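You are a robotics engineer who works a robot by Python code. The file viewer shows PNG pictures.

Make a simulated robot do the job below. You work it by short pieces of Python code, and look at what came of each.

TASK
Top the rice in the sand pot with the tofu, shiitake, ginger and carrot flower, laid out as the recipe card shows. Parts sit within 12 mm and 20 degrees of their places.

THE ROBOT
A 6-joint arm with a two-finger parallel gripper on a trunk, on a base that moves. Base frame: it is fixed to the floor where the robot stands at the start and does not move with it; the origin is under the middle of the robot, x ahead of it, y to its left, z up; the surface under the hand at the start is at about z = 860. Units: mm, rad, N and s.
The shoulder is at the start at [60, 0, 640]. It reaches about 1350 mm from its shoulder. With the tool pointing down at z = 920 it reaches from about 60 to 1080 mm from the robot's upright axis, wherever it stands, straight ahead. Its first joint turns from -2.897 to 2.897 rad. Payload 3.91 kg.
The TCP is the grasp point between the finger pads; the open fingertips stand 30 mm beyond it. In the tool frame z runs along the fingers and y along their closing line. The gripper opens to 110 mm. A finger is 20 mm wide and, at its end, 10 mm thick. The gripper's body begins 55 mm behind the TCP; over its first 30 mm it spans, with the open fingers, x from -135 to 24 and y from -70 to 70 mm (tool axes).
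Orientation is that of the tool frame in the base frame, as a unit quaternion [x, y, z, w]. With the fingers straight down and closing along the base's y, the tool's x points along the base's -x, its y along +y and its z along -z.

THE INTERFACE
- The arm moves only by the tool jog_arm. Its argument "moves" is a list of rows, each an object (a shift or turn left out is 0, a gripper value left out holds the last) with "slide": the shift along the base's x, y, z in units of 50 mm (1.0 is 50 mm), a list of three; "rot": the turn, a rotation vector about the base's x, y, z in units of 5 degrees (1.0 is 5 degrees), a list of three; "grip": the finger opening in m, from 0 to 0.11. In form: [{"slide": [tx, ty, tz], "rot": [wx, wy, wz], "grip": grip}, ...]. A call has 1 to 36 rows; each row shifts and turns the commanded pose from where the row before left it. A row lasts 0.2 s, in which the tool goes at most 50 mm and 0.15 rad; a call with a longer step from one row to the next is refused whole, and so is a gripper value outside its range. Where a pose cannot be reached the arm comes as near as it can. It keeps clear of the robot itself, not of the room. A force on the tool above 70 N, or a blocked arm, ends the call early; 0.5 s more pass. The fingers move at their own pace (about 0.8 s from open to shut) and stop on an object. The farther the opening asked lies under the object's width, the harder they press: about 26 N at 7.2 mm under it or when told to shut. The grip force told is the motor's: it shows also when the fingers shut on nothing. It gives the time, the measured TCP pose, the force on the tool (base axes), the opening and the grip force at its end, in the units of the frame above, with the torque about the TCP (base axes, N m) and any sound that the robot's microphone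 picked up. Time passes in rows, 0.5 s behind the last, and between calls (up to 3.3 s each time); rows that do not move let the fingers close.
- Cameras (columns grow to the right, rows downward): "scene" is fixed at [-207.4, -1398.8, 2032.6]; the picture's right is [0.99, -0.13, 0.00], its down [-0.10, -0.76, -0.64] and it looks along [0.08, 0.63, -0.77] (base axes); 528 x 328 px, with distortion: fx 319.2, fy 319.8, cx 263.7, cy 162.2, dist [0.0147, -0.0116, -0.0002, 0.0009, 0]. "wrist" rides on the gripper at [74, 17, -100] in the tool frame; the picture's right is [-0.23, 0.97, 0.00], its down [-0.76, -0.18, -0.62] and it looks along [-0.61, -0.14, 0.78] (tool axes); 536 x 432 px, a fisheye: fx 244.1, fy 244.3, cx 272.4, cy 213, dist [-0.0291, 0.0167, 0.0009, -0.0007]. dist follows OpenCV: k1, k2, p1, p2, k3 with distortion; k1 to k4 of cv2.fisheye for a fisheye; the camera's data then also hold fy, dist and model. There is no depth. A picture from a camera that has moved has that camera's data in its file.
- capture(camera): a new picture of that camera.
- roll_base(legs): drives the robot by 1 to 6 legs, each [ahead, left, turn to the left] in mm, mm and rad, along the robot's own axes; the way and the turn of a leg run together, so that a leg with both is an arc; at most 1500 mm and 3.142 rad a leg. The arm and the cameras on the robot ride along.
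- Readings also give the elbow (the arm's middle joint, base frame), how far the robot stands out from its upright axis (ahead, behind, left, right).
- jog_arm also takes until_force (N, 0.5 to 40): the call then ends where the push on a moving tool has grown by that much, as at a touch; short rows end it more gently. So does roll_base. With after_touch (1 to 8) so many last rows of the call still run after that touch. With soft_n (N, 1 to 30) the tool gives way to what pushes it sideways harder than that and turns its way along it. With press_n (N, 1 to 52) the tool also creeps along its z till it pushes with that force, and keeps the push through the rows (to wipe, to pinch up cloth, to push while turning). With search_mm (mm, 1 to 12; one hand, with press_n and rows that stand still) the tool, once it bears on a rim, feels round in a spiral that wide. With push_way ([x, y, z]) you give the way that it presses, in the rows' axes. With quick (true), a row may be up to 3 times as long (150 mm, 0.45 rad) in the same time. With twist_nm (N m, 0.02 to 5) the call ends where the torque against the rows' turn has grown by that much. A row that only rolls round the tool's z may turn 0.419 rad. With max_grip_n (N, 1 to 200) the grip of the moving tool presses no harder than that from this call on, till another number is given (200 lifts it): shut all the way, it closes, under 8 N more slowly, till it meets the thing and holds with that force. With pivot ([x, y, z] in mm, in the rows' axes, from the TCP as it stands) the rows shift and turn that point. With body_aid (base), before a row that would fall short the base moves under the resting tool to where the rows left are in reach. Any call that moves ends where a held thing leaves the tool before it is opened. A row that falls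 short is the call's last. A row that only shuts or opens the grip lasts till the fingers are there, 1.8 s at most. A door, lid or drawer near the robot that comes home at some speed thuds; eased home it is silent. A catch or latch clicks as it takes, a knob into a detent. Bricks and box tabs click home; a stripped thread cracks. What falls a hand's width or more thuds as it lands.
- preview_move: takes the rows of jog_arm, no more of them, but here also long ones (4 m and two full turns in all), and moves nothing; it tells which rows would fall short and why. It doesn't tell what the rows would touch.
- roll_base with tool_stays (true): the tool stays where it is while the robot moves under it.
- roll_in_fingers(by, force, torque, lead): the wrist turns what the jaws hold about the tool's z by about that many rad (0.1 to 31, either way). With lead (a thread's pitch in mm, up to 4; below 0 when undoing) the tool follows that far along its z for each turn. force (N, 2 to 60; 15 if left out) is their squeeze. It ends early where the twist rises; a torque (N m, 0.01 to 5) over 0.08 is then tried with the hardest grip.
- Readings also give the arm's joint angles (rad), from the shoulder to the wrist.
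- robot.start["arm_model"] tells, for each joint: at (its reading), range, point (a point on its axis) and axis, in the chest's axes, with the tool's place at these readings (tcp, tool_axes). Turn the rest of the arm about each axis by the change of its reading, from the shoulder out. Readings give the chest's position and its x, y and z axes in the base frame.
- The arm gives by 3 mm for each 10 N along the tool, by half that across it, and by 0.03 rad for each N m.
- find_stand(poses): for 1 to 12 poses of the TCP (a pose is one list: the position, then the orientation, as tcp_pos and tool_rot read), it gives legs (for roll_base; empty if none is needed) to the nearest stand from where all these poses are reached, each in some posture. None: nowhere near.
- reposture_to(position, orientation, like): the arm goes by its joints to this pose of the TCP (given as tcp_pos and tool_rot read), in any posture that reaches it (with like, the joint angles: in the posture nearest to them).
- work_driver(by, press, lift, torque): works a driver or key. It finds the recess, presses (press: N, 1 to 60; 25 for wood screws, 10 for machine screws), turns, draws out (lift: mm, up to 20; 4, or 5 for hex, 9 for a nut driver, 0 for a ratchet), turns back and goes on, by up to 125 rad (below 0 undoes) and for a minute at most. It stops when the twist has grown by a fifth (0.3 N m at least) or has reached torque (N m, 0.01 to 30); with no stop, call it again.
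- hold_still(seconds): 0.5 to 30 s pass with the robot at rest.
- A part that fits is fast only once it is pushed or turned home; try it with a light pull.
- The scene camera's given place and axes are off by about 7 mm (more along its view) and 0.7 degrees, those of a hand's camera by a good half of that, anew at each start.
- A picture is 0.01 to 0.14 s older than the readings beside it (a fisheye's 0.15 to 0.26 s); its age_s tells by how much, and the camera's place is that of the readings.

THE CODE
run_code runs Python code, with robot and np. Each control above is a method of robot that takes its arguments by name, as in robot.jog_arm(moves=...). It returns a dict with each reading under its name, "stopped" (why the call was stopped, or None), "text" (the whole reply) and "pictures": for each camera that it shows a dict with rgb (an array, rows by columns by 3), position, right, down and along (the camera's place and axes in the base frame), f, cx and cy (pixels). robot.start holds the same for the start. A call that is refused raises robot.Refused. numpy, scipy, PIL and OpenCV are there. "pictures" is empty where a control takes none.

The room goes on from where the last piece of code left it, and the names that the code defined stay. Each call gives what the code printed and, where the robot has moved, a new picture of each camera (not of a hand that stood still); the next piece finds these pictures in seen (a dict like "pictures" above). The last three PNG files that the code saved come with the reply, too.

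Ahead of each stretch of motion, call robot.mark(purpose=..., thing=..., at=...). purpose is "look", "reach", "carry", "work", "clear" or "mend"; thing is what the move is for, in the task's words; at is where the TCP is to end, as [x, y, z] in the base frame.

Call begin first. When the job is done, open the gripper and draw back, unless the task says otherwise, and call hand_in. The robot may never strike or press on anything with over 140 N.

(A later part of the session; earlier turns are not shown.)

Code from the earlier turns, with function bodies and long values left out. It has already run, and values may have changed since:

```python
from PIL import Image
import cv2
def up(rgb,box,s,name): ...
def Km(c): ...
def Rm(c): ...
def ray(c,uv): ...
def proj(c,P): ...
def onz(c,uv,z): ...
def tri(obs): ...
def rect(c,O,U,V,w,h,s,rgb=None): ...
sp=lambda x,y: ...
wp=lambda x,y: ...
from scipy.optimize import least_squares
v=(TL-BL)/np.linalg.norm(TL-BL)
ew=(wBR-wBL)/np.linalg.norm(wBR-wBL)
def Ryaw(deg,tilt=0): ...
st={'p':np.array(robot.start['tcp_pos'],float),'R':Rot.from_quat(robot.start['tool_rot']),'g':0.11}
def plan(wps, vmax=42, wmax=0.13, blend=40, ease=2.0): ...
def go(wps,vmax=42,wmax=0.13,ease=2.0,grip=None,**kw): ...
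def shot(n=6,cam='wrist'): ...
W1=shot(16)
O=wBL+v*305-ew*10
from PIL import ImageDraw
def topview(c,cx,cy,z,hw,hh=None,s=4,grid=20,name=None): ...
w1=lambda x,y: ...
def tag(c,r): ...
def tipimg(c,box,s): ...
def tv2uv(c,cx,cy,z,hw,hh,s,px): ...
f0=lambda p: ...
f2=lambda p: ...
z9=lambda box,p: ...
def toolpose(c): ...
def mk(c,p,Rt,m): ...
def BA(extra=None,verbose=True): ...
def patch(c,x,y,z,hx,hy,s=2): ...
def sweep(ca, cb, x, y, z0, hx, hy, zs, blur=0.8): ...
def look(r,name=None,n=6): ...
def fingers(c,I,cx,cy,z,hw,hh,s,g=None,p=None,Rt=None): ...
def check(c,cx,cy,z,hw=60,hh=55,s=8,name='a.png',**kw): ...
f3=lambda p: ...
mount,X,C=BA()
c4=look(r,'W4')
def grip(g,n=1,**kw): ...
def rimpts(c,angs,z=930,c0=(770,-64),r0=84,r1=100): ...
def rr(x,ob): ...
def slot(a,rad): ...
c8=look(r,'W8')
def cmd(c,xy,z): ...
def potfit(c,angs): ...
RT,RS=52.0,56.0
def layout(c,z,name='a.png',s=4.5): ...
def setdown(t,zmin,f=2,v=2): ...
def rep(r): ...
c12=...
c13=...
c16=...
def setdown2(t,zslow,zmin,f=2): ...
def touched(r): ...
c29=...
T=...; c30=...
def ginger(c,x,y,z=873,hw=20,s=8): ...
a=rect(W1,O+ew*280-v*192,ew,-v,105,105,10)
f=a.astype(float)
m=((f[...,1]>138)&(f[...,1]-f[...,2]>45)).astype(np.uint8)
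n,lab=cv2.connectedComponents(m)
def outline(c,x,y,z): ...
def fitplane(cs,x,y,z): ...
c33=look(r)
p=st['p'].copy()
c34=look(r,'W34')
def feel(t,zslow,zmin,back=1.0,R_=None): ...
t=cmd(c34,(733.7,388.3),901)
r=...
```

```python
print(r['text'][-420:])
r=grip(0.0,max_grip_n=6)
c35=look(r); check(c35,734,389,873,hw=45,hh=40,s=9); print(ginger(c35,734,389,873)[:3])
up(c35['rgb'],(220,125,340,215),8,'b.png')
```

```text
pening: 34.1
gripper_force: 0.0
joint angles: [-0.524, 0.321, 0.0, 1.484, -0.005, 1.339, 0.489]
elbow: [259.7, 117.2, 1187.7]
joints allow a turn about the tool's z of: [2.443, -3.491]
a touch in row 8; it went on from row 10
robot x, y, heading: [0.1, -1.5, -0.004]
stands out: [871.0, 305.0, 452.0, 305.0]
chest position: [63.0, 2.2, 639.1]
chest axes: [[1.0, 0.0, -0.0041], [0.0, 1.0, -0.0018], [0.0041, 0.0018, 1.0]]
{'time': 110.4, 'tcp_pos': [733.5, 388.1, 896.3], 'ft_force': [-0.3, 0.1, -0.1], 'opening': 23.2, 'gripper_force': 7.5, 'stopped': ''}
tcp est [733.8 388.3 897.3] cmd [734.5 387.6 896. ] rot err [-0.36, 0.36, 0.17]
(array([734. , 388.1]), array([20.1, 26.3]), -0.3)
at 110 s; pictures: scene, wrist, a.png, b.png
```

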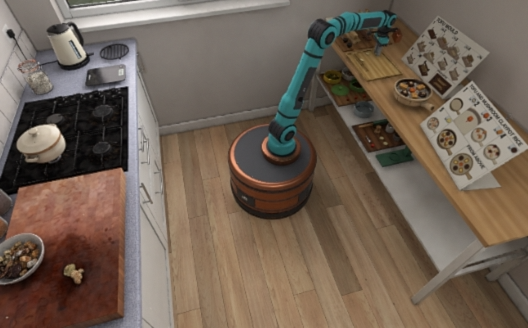

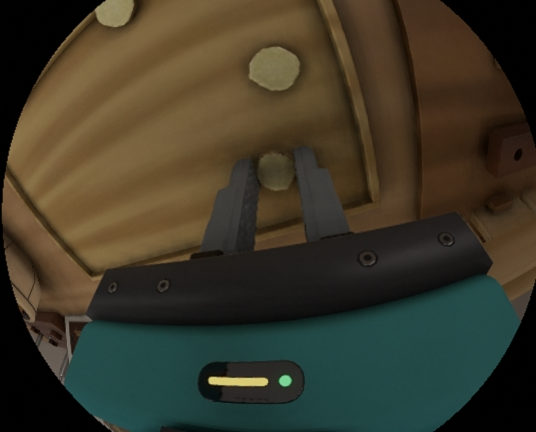

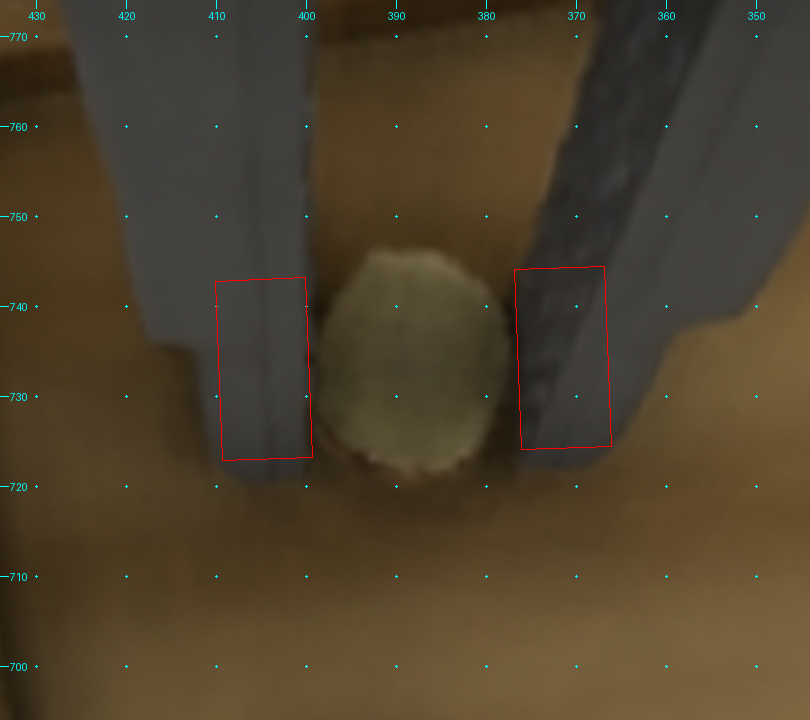

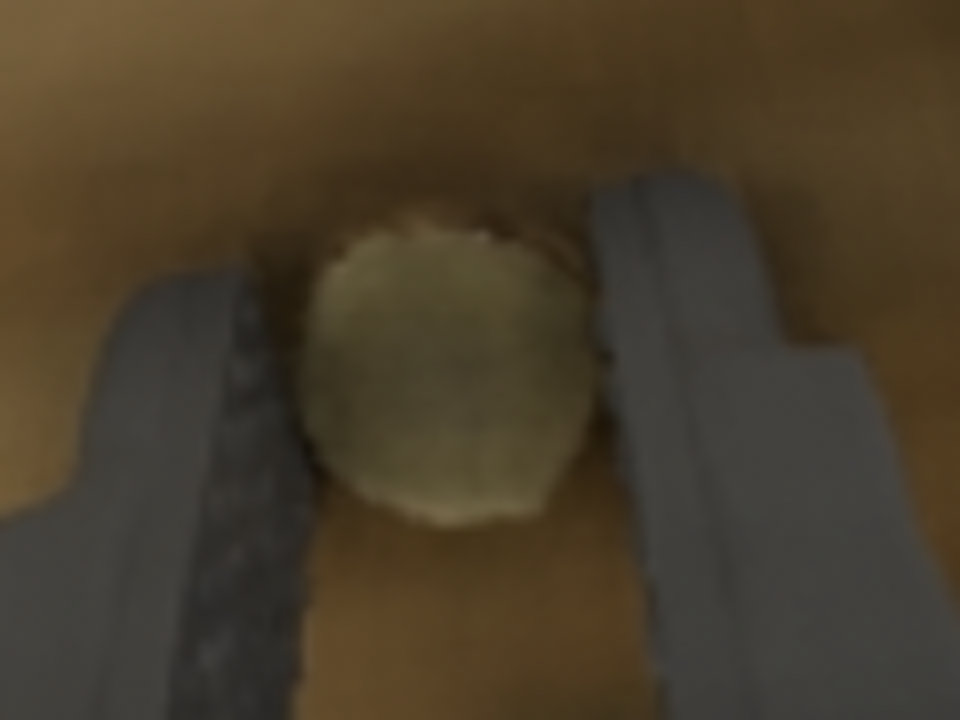

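```python
T=slot(90,RT)
robot.mark(purpose='carry',thing='ginger',at=[T[0],T[1],963])
p=st['p'].copy()
r=go([([p[0],p[1],935],None,None,22),([772,190,990],Ryaw(9)),([T[0]+1,T[1],990],Ryaw(17.5)),([T[0]+1,T[1],974],None,None,20)],vmax=46)
c36=look(r); layout(c36,931)
```

```text
{'time': 115.0, 'tcp_pos': [817.7, -50.5, 973.9], 'ft_force': [0.6, -0.1, -1.0], 'opening': 22.9, 'gripper_force': 6.2, 'stopped': ''}
tcp est [817.4 -49.9 974.7] cmd [818.6 -49.6 974. ] rot err [-0.29, 0.37, 0.29]
at 115 s; pictures: scene, wrist, a.png
```

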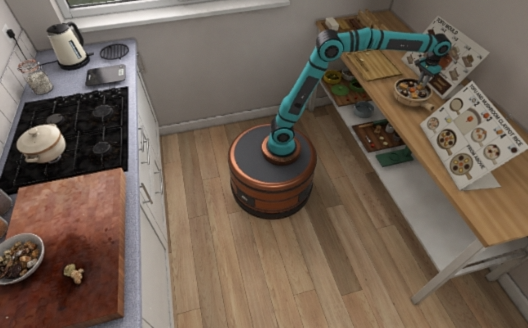

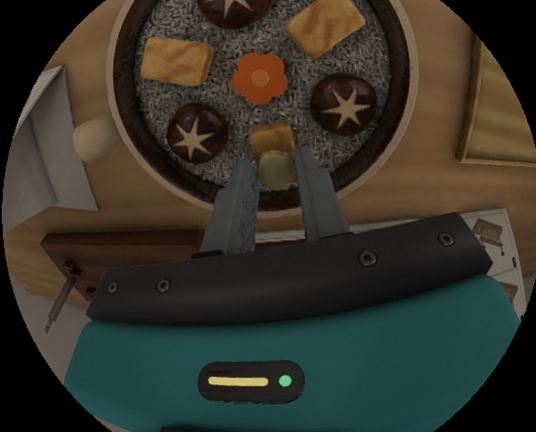

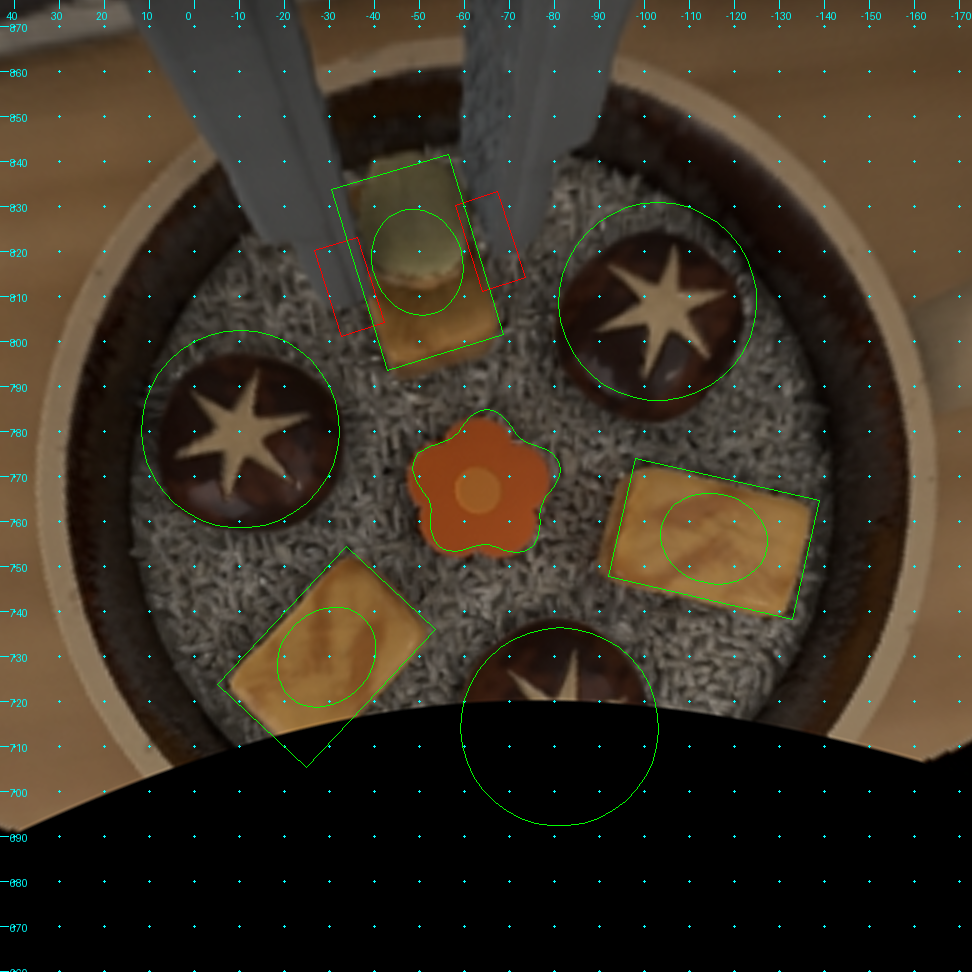

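```python
t=cmd(c36,T,967)
r=go([([t[0],t[1],967],None,None,5),([t[0],t[1],956],None)],vmax=1.5,ease=0.5,until_force=1.8)
if touched(r) and r['tcp_pos'][2]<967:
    robot.mark(purpose='clear',thing='ginger',at=[T[0],T[1],990])
    r=grip(0.034)
    c37=look(r); layout(c37,937,'b.png')
    robot.mark(purpose='reach',thing='ginger',at=[676.5,397.8,897])
    p=st['p'].copy()
    r=go([([p[0],p[1],992],None,None,24),([770,95,988],Ryaw(7)),([677,398,950],Ryaw(-10)),([677,398,912],None,None,25)],vmax=46,wmax=0.145)
    c38=look(r,'W38'); check(c38,677,400,873,hw=55,hh=50,s=8); print(ginger(c38,677,398,873)[:3])
```

```text
{'time': 117.1, 'tcp_pos': [818.1, -49.8, 962.3], 'ft_force': [-0.4, 0.3, 1.9], 'opening': 22.9, 'gripper_force': 7.3, 'stopped': 'stopped in row 8: the force on the tool changed by as much as was aske'}
{'time': 117.6, 'tcp_pos': [818.2, -50.0, 961.8], 'ft_force': [-0.7, 0.1, -0.3], 'opening': 33.8, 'gripper_force': 0.1, 'stopped': ''}
tcp est [818.5 -49.9 962.4] cmd [818.1 -49.8 962.3] rot err [-0.02, 0.11, 0.08]
{'time': 122.0, 'tcp_pos': [677.1, 398.8, 910.7], 'ft_force': [0.3, -0.3, -1.4], 'opening': 33.8, 'gripper_force': 0.0, 'stopped': ''}
tcp est [677.3 399.7 911.7] cmd [677. 398. 912.] rot err [-0.2, -0.18, -0.04]
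(array([682.4, 394.9]), array([28.6, 37.8]), -41.8)
at 122 s; pictures: scene, wrist, b.png, a.png
```

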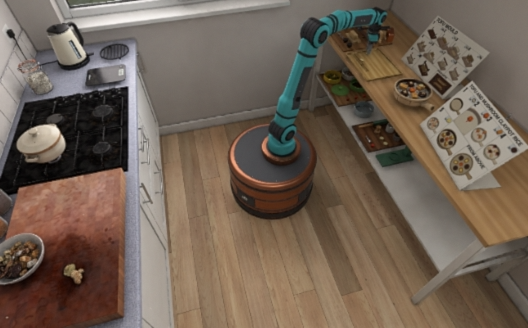

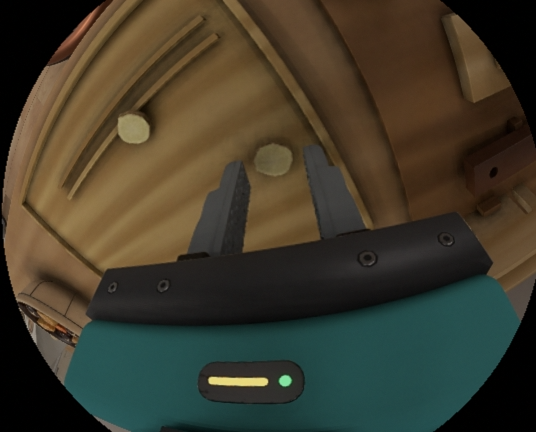

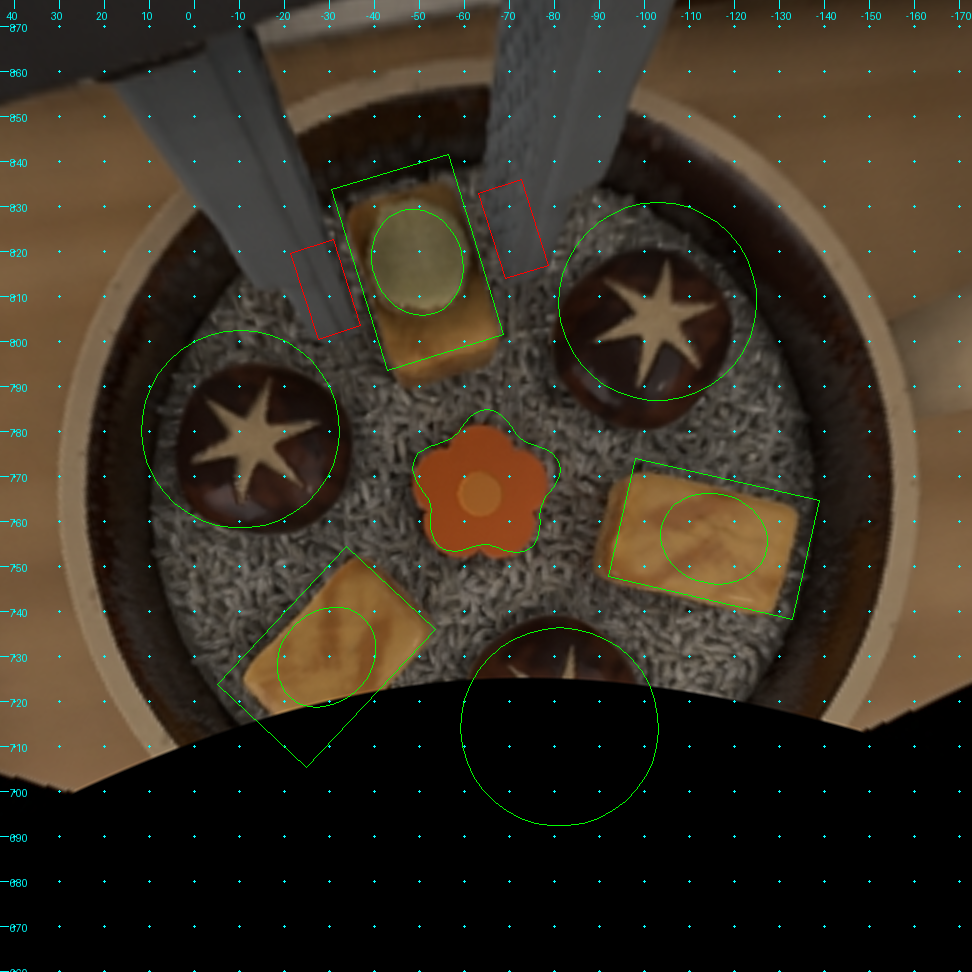

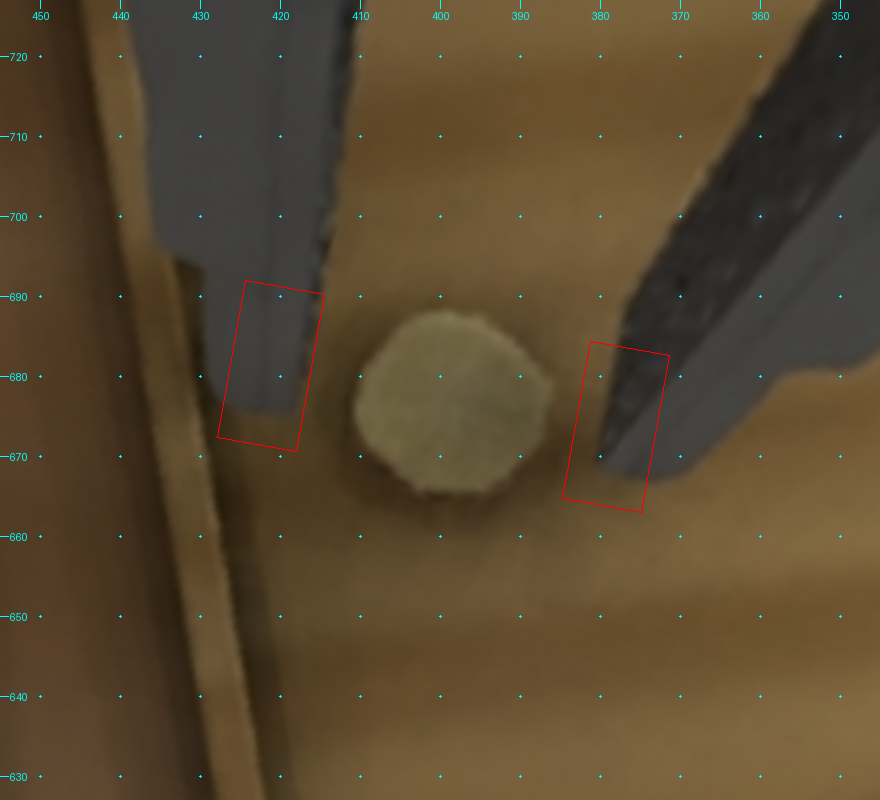

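```python
t=cmd(c38,(676.6,397.9),897.3)
r=go([([t[0],t[1],905],Ryaw(-8),0.0305,5),(t,None,None,3)],ease=0.5,until_force=2.5)
if r['tcp_pos'][2]<899:
    r=grip(0.0,max_grip_n=6)
    c39=look(r); check(c39,677,398,873,hw=45,hh=40,s=9,name='b.png')
    if 20<r['opening']<27:
        T=slot(330,RT)
        robot.mark(purpose='carry',thing='ginger',at=[T[0],T[1],963])
        p=st['p'].copy()
        r=go([([p[0],p[1],935],None,None,22),([705,200,992],Ryaw(-9)),([T[0]+.5,T[1],992],Ryaw(-11)),([T[0]+.5,T[1],974],None,None,20)],vmax=46)
        c40=look(r); layout(c40,931)
```

```text
{'time': 123.5, 'tcp_pos': [676.9, 396.5, 898.2], 'ft_force': [-0.1, 0.4, 0.0], 'opening': 30.8, 'gripper_force': 0.1, 'stopped': ''}
{'time': 124.3, 'tcp_pos': [677.2, 396.1, 898.6], 'ft_force': [0.2, 0.4, 1.2], 'opening': 25.2, 'gripper_force': 6.2, 'stopped': ''}
tcp est [676.8 395.8 898.9] cmd [676.3 396.2 897.3] rot err [-0.11, 0.0, -0.06]
{'time': 128.7, 'tcp_pos': [756.3, -114.6, 974.4], 'ft_force': [-0.3, -0.6, 0.4], 'opening': 25.2, 'gripper_force': 6.6, 'stopped': ''}
tcp est [ 757.  -114.6  975. ] cmd [ 756.7 -115.5  974. ] rot err [-0.14, 0.08, -0.07]
at 129 s; pictures: scene, wrist, b.png, a.png
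```

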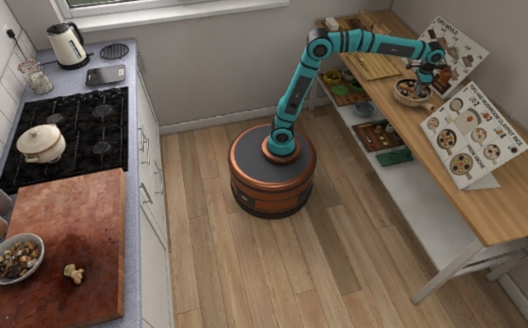

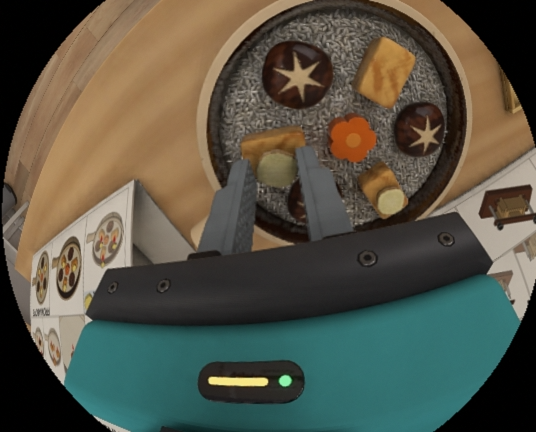

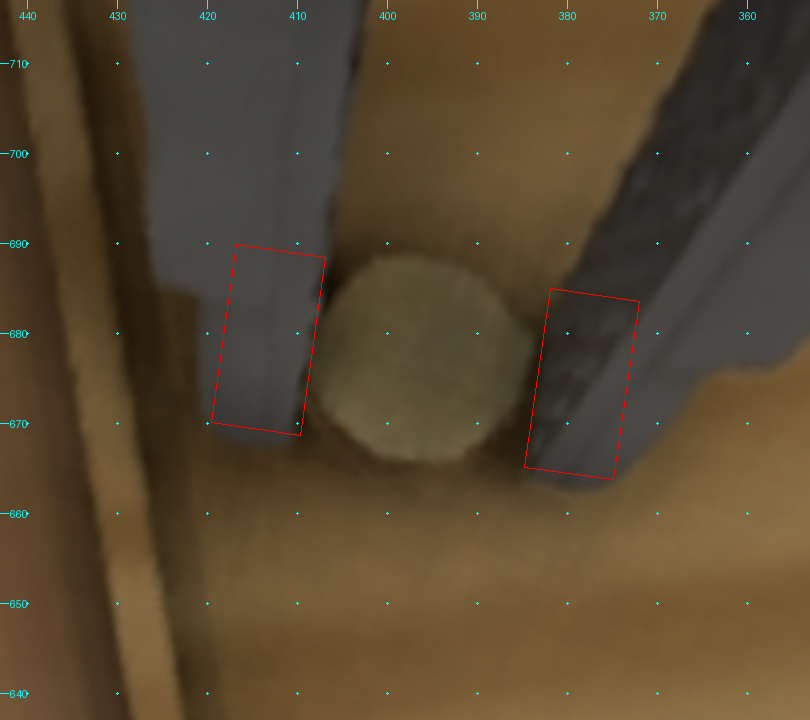

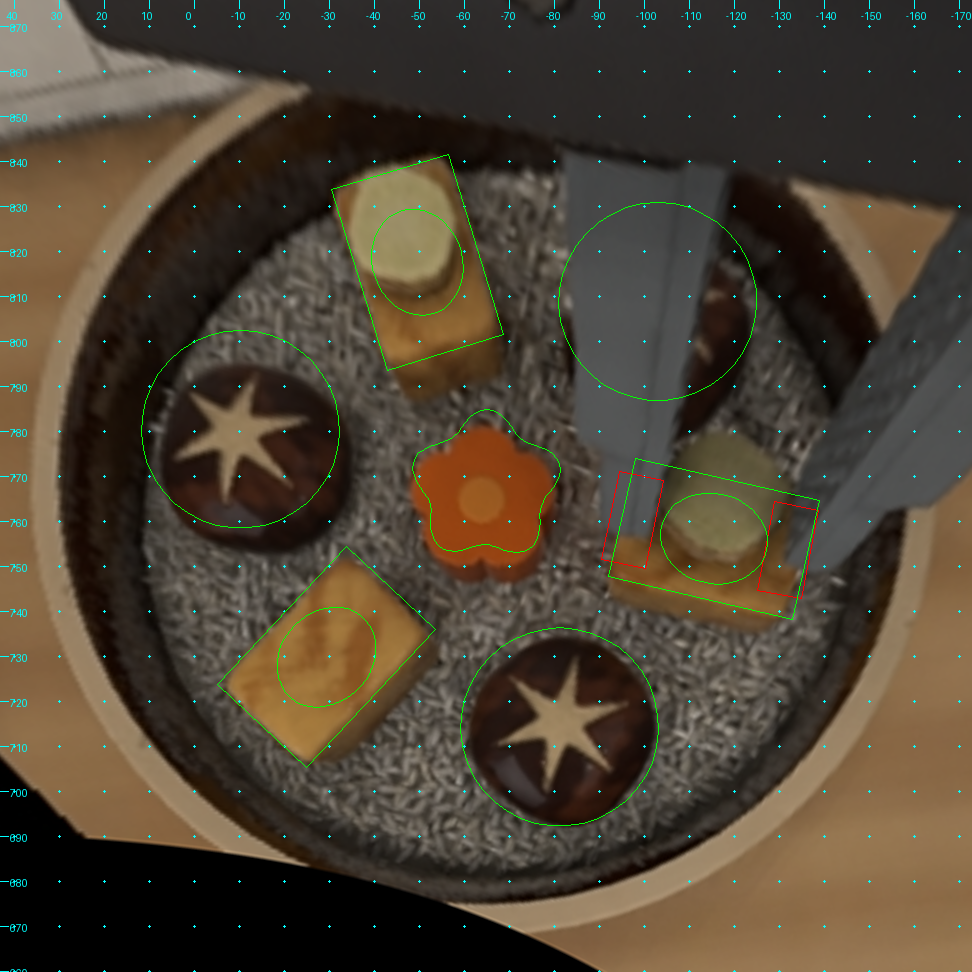

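```python
t=cmd(c40,T+[-0.3,0],968)
r=go([([t[0],t[1],968],None,None,5),([t[0],t[1],957],None)],vmax=1.5,ease=0.5,until_force=1.8)
c41=look(r)
ims=[]
for c in [c38,c39,c29,c12,c13,C['W2'],C['W3'],c4]:
    mu,ax,an,im=ginger(c,614,328,876); print(mu,ax,an,c['position']); ims.append(im)
Image.fromarray(np.vstack([np.hstack(ims[:4]),np.hstack(ims[4:])])).save('a.png')
pC=fitplane([c38,c39,c29,c12,c13,C['W2']],614,328,876)
```

```text
{'time': 130.6, 'tcp_pos': [755.2, -115.3, 964.1], 'ft_force': [-0.3, 1.1, 0.9], 'opening': 25.2, 'gripper_force': 6.6, 'stopped': 'stopped in row 7: the force on the tool changed by as much as was aske'}
tcp est [ 755.7 -115.2  964. ] cmd [ 755.2 -115.3  964.1] rot err [0.03, -0.01, 0.1]
[615.5 328.1] [20.4 25.1] 51.7 [ 614.3  425.3 1009.1]
[614.9 326. ] [20.5 25.6] 52.2 [613.2 419.1 996.5]
[613.9 327.3] [22.5 26.4] 12.5 [ 682.3  375.3 1026.3]
[615.1 326.6] [21.5 22.5] -42.3 [ 606.3  337.2 1026.5]
[614.  327.8] [21.5 22.6] -50.9 [606.3 336.8 998.8]
[614.3 329.7] [17.5 24.9] -52.8 [ 547.9  180.9 1099.7]
[619.8 328.5] [20.7 37. ] -28.1 [ 534.3  152.2 1019.5]
[616.2 330. ] [37.6 48.7] -39.6 [ 602.1  130.5 1018.2]
centre [615.  328.  877.6] tilt 20.2 toward 8.0 r 11.33 major -16.4
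at 131 s; pictures: scene, wrist, a.png
```

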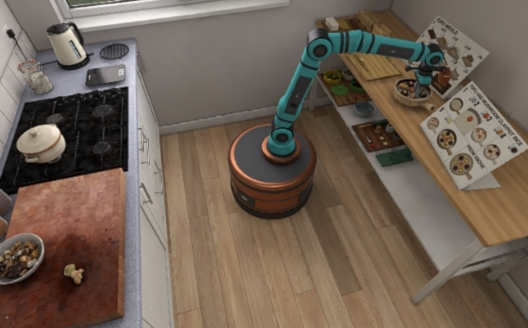

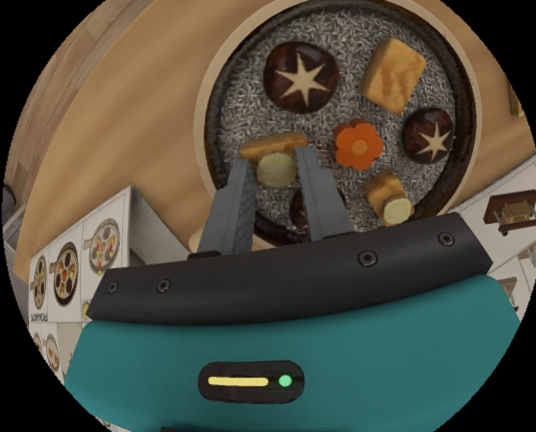

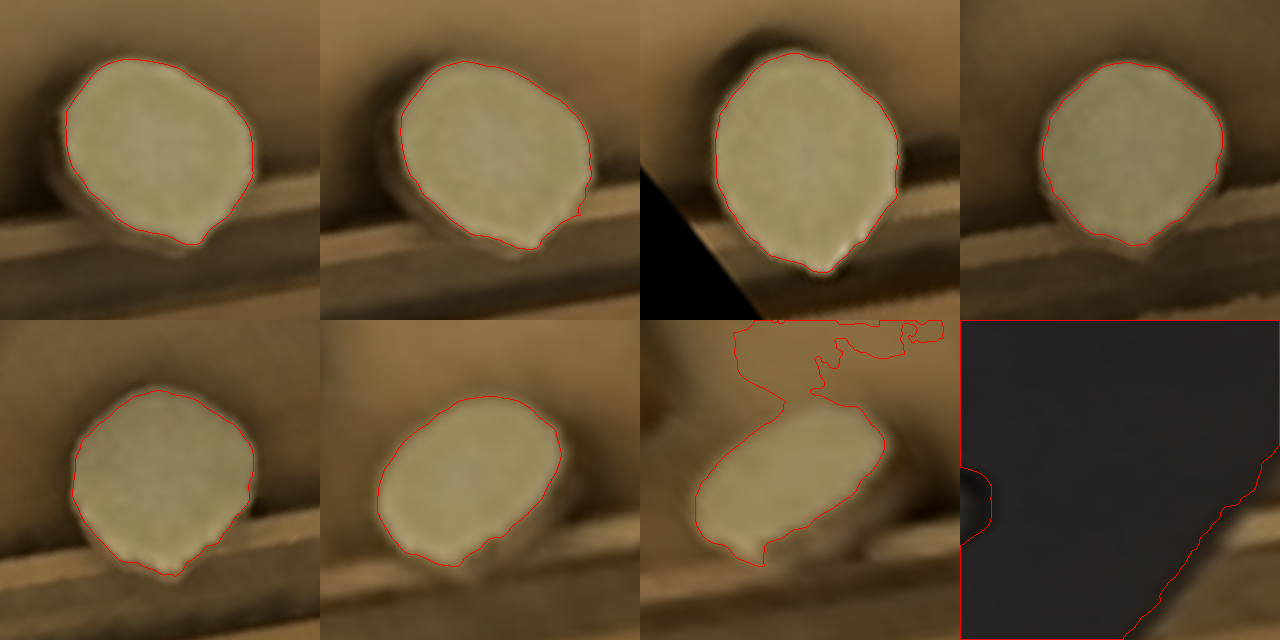

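```python
robot.mark(purpose='clear',thing='ginger',at=[T[0],T[1],990])
r=grip(0.034)
c42=look(r); layout(c42,937,'b.png')
RC=Ryaw(8,-20); nC=-RC.apply([0,0,1]); print(np.round(nC,3).tolist())
G=pC[:3]+nC*(30-4.3); print(G)
robot.mark(purpose='reach',thing='ginger',at=[float(x) for x in G])
p=st['p'].copy()
wps=[([p[0],p[1],994],None,None,24),([710,100,992],Ryaw(-2,-5)),(G+nC*55,RC),(G+nC*15,None,None,25)]
print(robot.preview_move(moves=plan(wps,46,0.145)[0])['text'])
r=go(wps,vmax=46,wmax=0.145)
c43=look(r,'W43')
def intool(c,zt,name='a.png',hw=40,s=10):
    # view on the plane z=zt of the tool frame, up = tool -x, left = tool +y
    Rt=c['tR2']; O_=c['tp2']+Rt.apply([-hw,hw,zt]); I=Image.fromarray(rect(c,O_,Rt.apply([0,-1,0]),Rt.apply([1,0,0]),2*hw,2*hw,s)); D=ImageDraw.Draw(I)
    g=c['op']/2
    for sg in (1,-1): D.line([((hw-sg*y)*s,(hw+x)*s) for x,y in [(10,g),(-10,g),(-10,g+10),(10,g+10),(10,g)]],fill=(255,0,0))
    D.line([(hw*s-20,hw*s),(hw*s+20,hw*s)],fill=(255,0,0)); D.line([(hw*s,hw*s-20),(hw*s,hw*s+20)],fill=(255,0,0)); I.save(name)
zt=c43['tR2'].inv().apply(pC[:3]-c43['tp2']); print(zt); intool(c43,zt[2])
```

```text
{'time': 131.5, 'tcp_pos': [755.4, -115.3, 964.2], 'ft_force': [-0.3, 0.0, 0.1], 'opening': 34.3, 'gripper_force': 0.0, 'stopped': ''}
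tcp est [ 755.9 -115.2  964.2] cmd [ 755.2 -115.3  964.1] rot err [0.05, 0.02, 0.1]
[0.339, 0.048, 0.94]
[623.7 329.2 901.8]
every row is in reach
{'time': 135.5, 'tcp_pos': [630.0, 329.2, 915.8], 'ft_force': [0.7, 0.0, -0.4], 'opening': 34.3, 'gripper_force': 0.2, 'stopped': ''}
tcp est [629.2 330.2 916.2] cmd [628.8 329.9 915.9] rot err [0.09, -0.36, 0.03]
[ 0.6 -0.2 41.1]
at 136 s; pictures: scene, wrist, b.png, a.png
```

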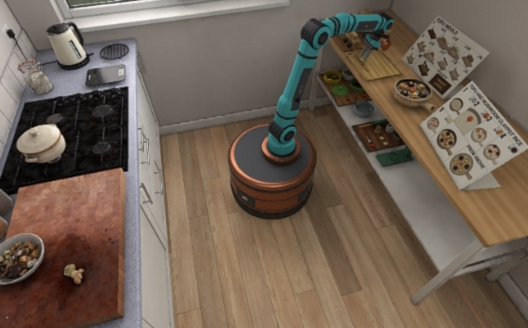

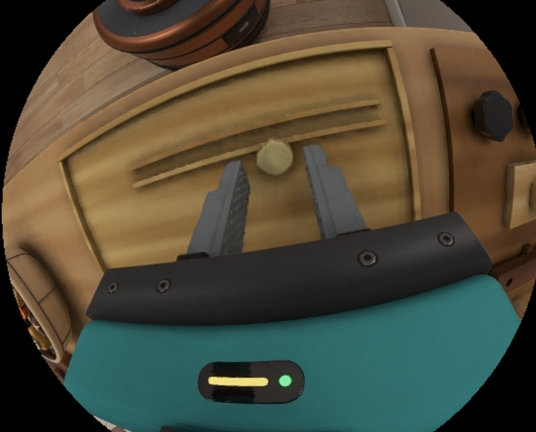

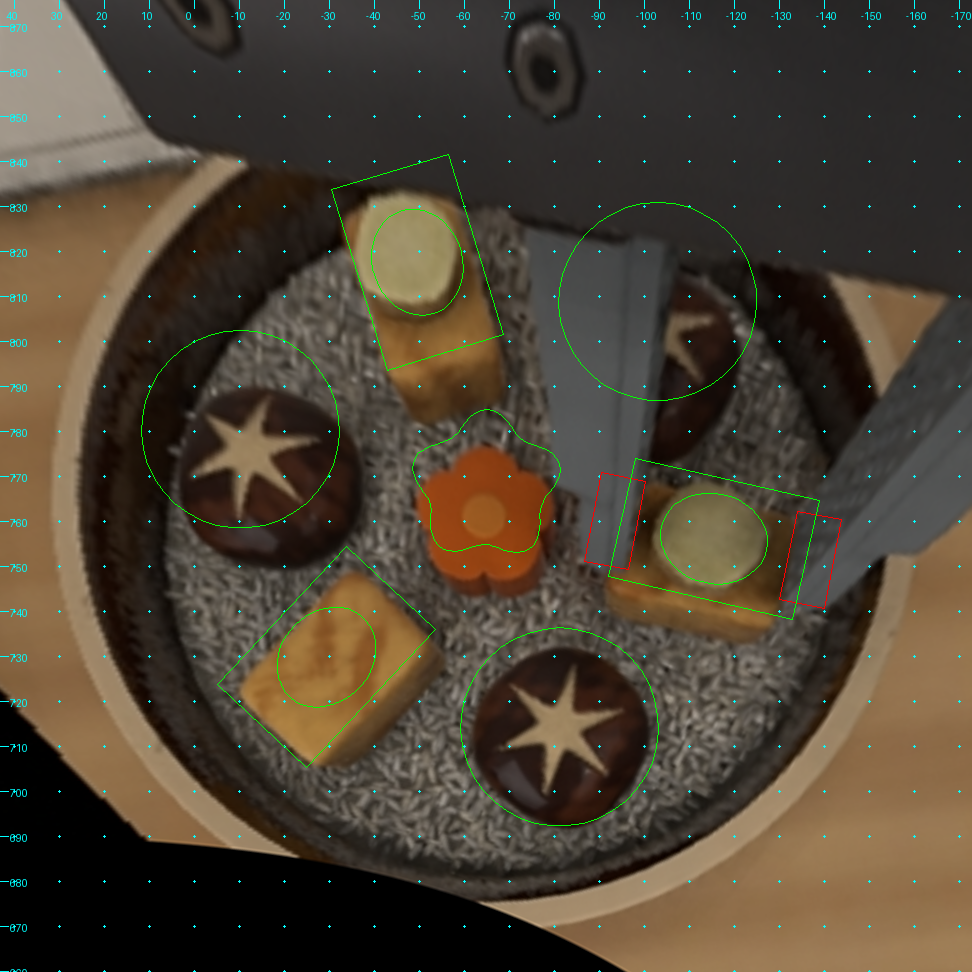

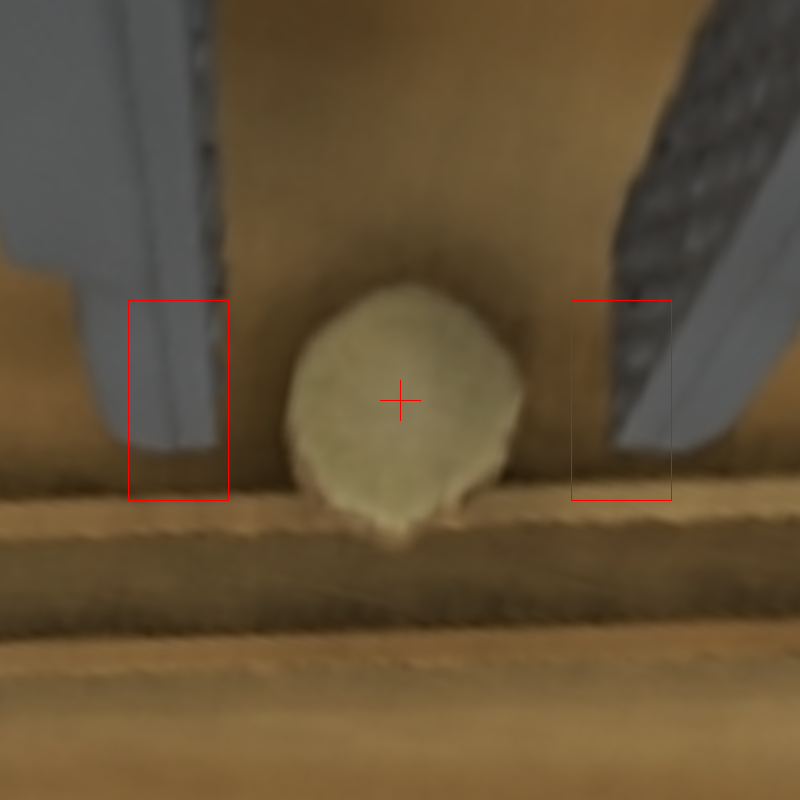

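```python
p=st['p']+RC.apply([0.3,-0.4,0])
r=go([(p-nC*9,None,None,5),(p-nC*15.3,None,None,2)],ease=0.5,until_force=2)
if touched(r):
    r=go([(st['p']+nC*0.8,None)],ease=0.2)
r=grip(0.0,max_grip_n=6)
c44=look(r); zt=c44['tR2'].inv().apply(pC[:3]-c44['tp2']); print(zt); intool(c44,zt[2])
```

```text
{'time': 137.1, 'tcp_pos': [624.5, 327.9, 900.4], 'ft_force': [-0.1, 0.1, 0.3], 'opening': 34.3, 'gripper_force': 0.0, 'stopped': ''}
{'time': 138.3, 'tcp_pos': [624.5, 328.3, 901.0], 'ft_force': [0.6, -0.1, 0.1], 'opening': 23.0, 'gripper_force': 6.7, 'stopped': ''}
tcp est [624.2 328.  901.8] cmd [623.4 328.7 901.6] rot err [-0.08, -0.23, 0.1]
[ 0.4  1.3 25.8]
at 138 s; pictures: scene, wrist, a.png
```

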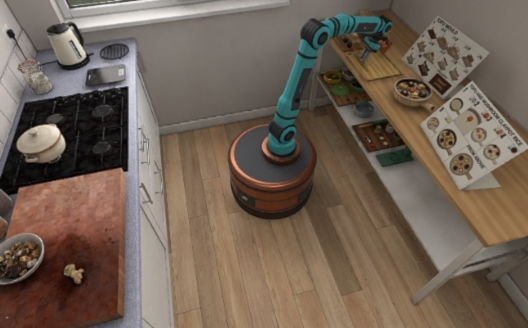

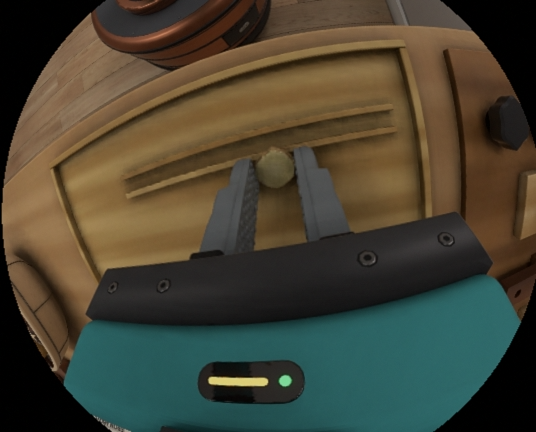

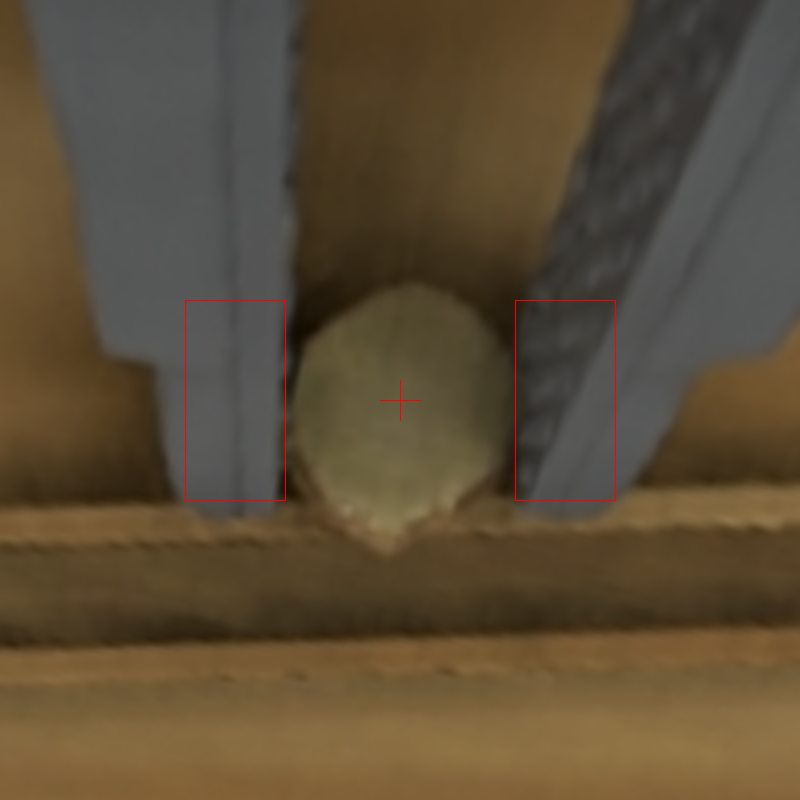

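```python
T=slot(210,RT)
robot.mark(purpose='carry',thing='ginger',at=[T[0],T[1],965])
p=st['p'].copy()
r=go([(p+nC*38,None,None,22),([675,170,994],Ryaw(-8,-9)),([T[0]+.5,T[1],994],Ryaw(-28)),([T[0]+.5,T[1],976],None,None,20)],vmax=46)
c45=look(r); layout(c45,931); intool(c45,25.8,'b.png')
```

```text
{'time': 142.1, 'tcp_pos': [730.8, -30.3, 976.9], 'ft_force': [0.2, -0.7, 0.0], 'opening': 22.9, 'gripper_force': 6.4, 'stopped': ''}
tcp est [731.3 -30.6 976.9] cmd [730.4 -29.3 976. ] rot err [-0.07, -0.1, -0.06]
at 142 s; pictures: scene, wrist, a.png, b.png
```

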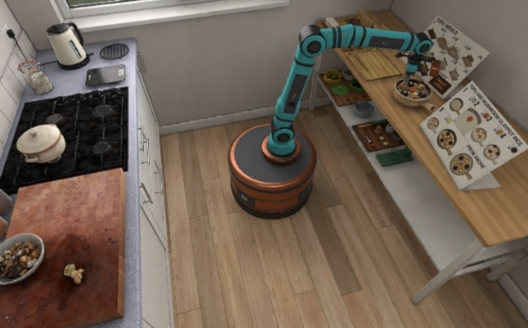

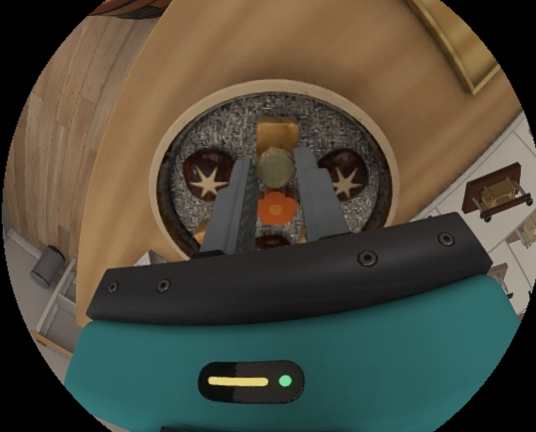

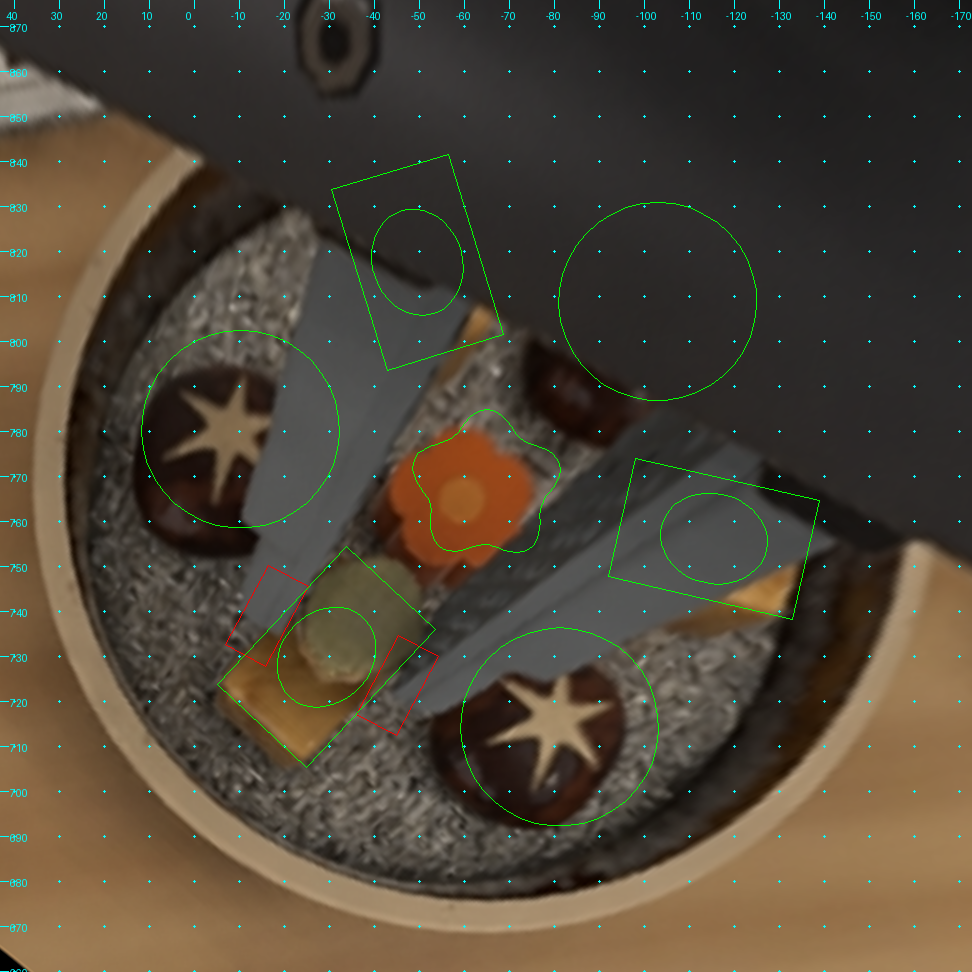

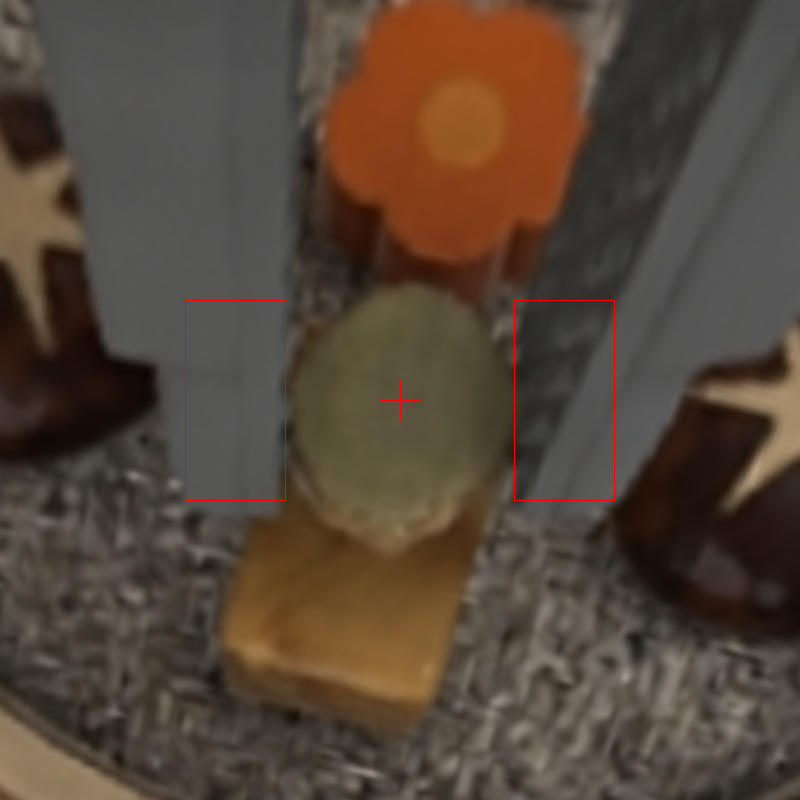

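```python
t=cmd(c45,T+[0.4,-0.3],969)
r=go([([t[0],t[1],969],None,None,5),([t[0],t[1],957],None)],vmax=1.5,ease=0.5,until_force=1.8)
if touched(r) and r['tcp_pos'][2]<968:
    robot.mark(purpose='clear',thing='ginger',at=[735,-55,1085])
    r=grip(0.034)
    p=st['p'].copy()
    r=go([([p[0],p[1],1000],None,None,22),([735,-55,1085],None,0.11)],vmax=30)
    c46=look(r,n=12)
    A=layout(c46,931,None,s=3.6); B=layout(c46,938,None,s=3.6); Image.fromarray(np.hstack([A,B])).save('a.png')
    Sf=shot(8,'scene'); up(Sf['rgb'],(310,0,528,200),5,'s.png')
```

```text
{'time': 144.1, 'tcp_pos': [730.4, -28.9, 962.7], 'ft_force': [-0.6, 0.4, 1.4], 'opening': 22.9, 'gripper_force': 6.0, 'stopped': 'stopped in row 8: the force on the tool changed by as much as was aske'}
{'time': 144.8, 'tcp_pos': [730.4, -28.8, 962.5], 'ft_force': [0.3, -0.8, 0.3], 'opening': 33.9, 'gripper_force': 0.0, 'stopped': ''}
{'time': 146.7, 'tcp_pos': [734.1, -55.1, 1086.0], 'ft_force': [-0.6, 0.6, 0.0], 'opening': 110.1, 'gripper_force': 0.0, 'stopped': ''}
tcp est [ 734.1  -55.3 1086.6] cmd [ 735.  -55. 1085.] rot err [-0.01, -0.11, 0.12]
at 147 s; pictures: scene, wrist, a.png, s.png
```

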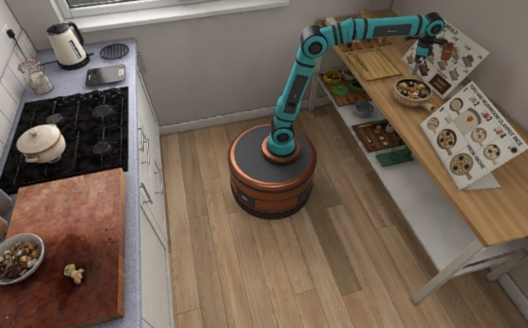

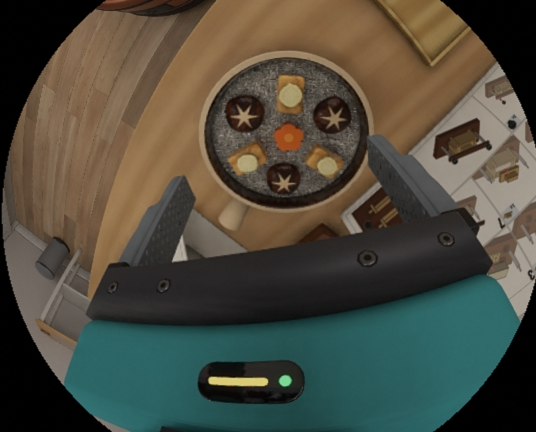

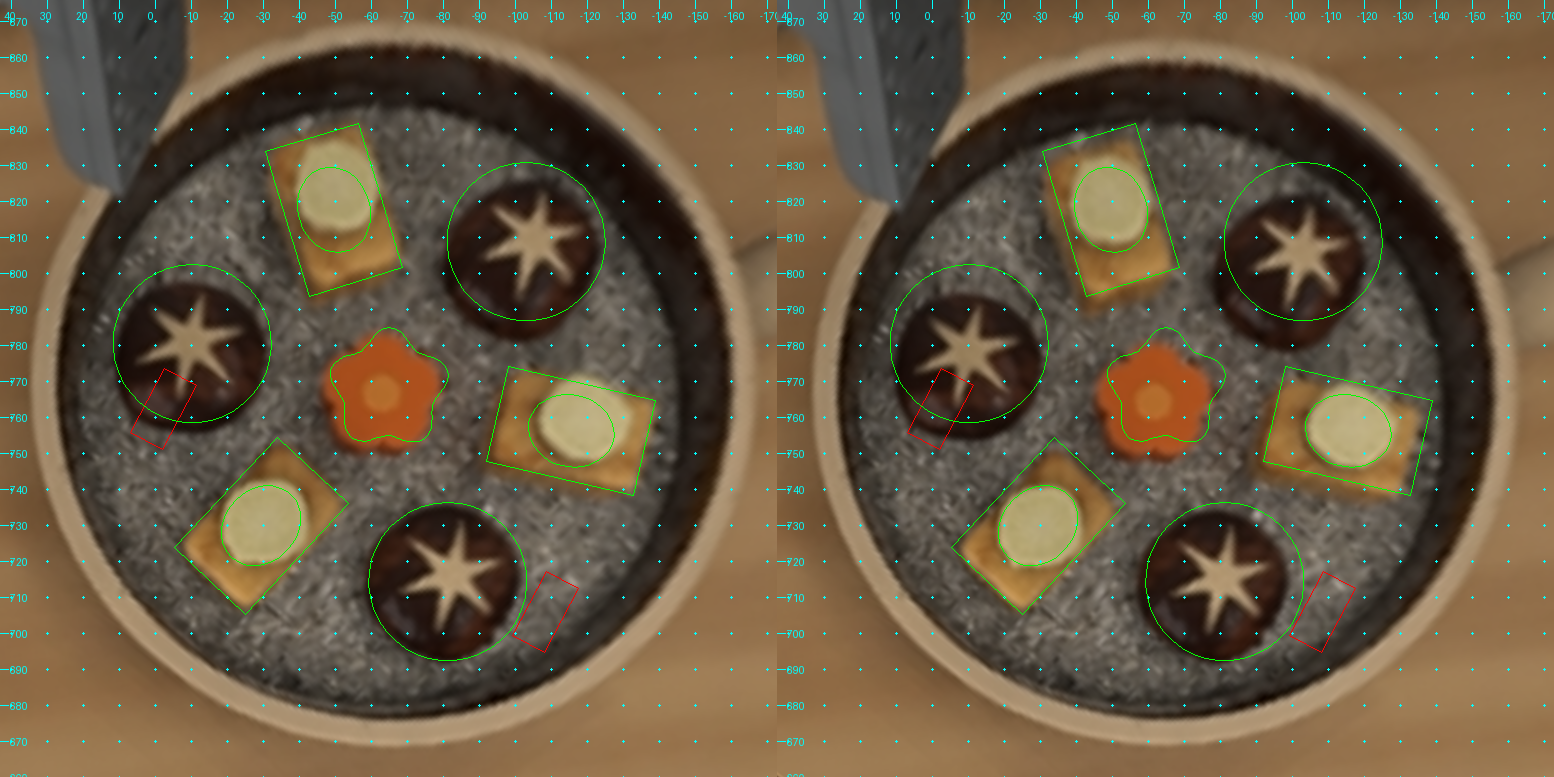

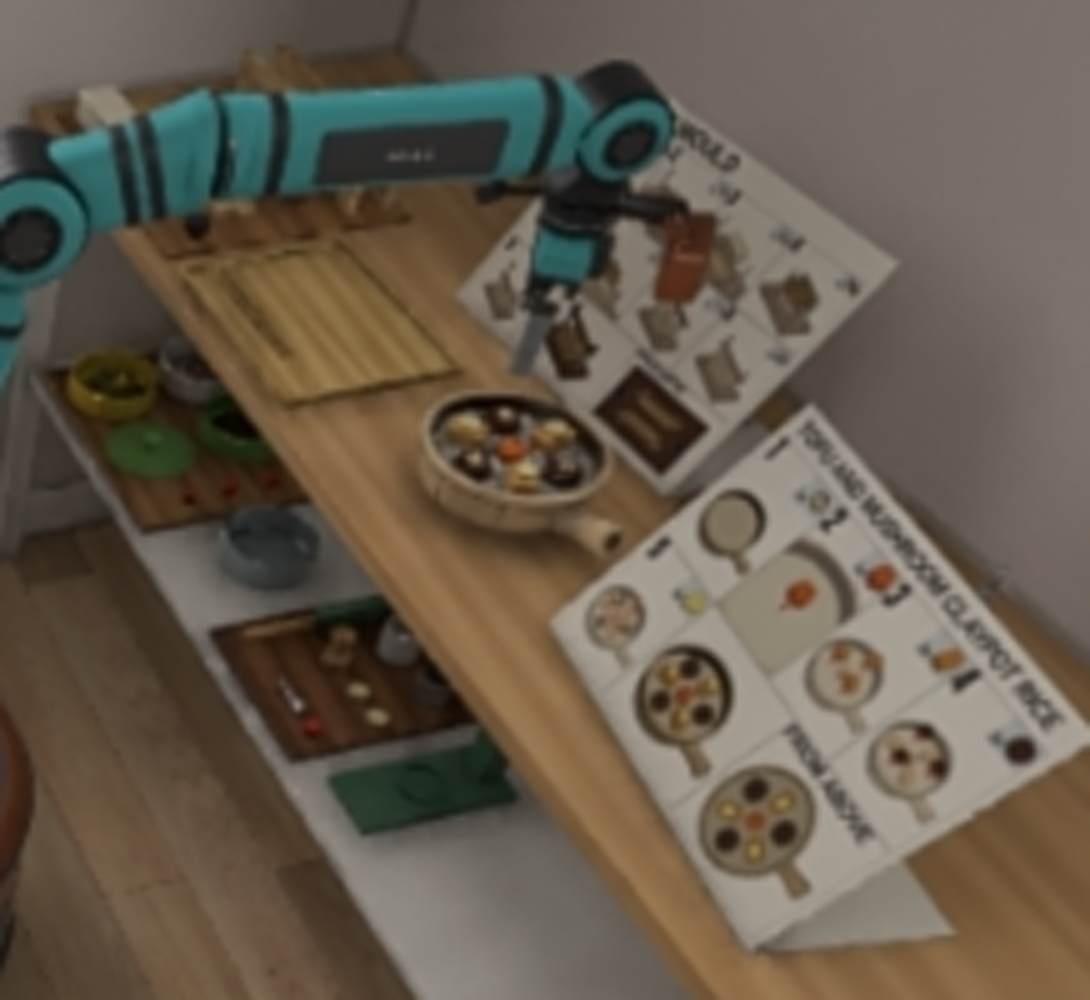

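Request:
hand_in()

```text
Handed in.
```

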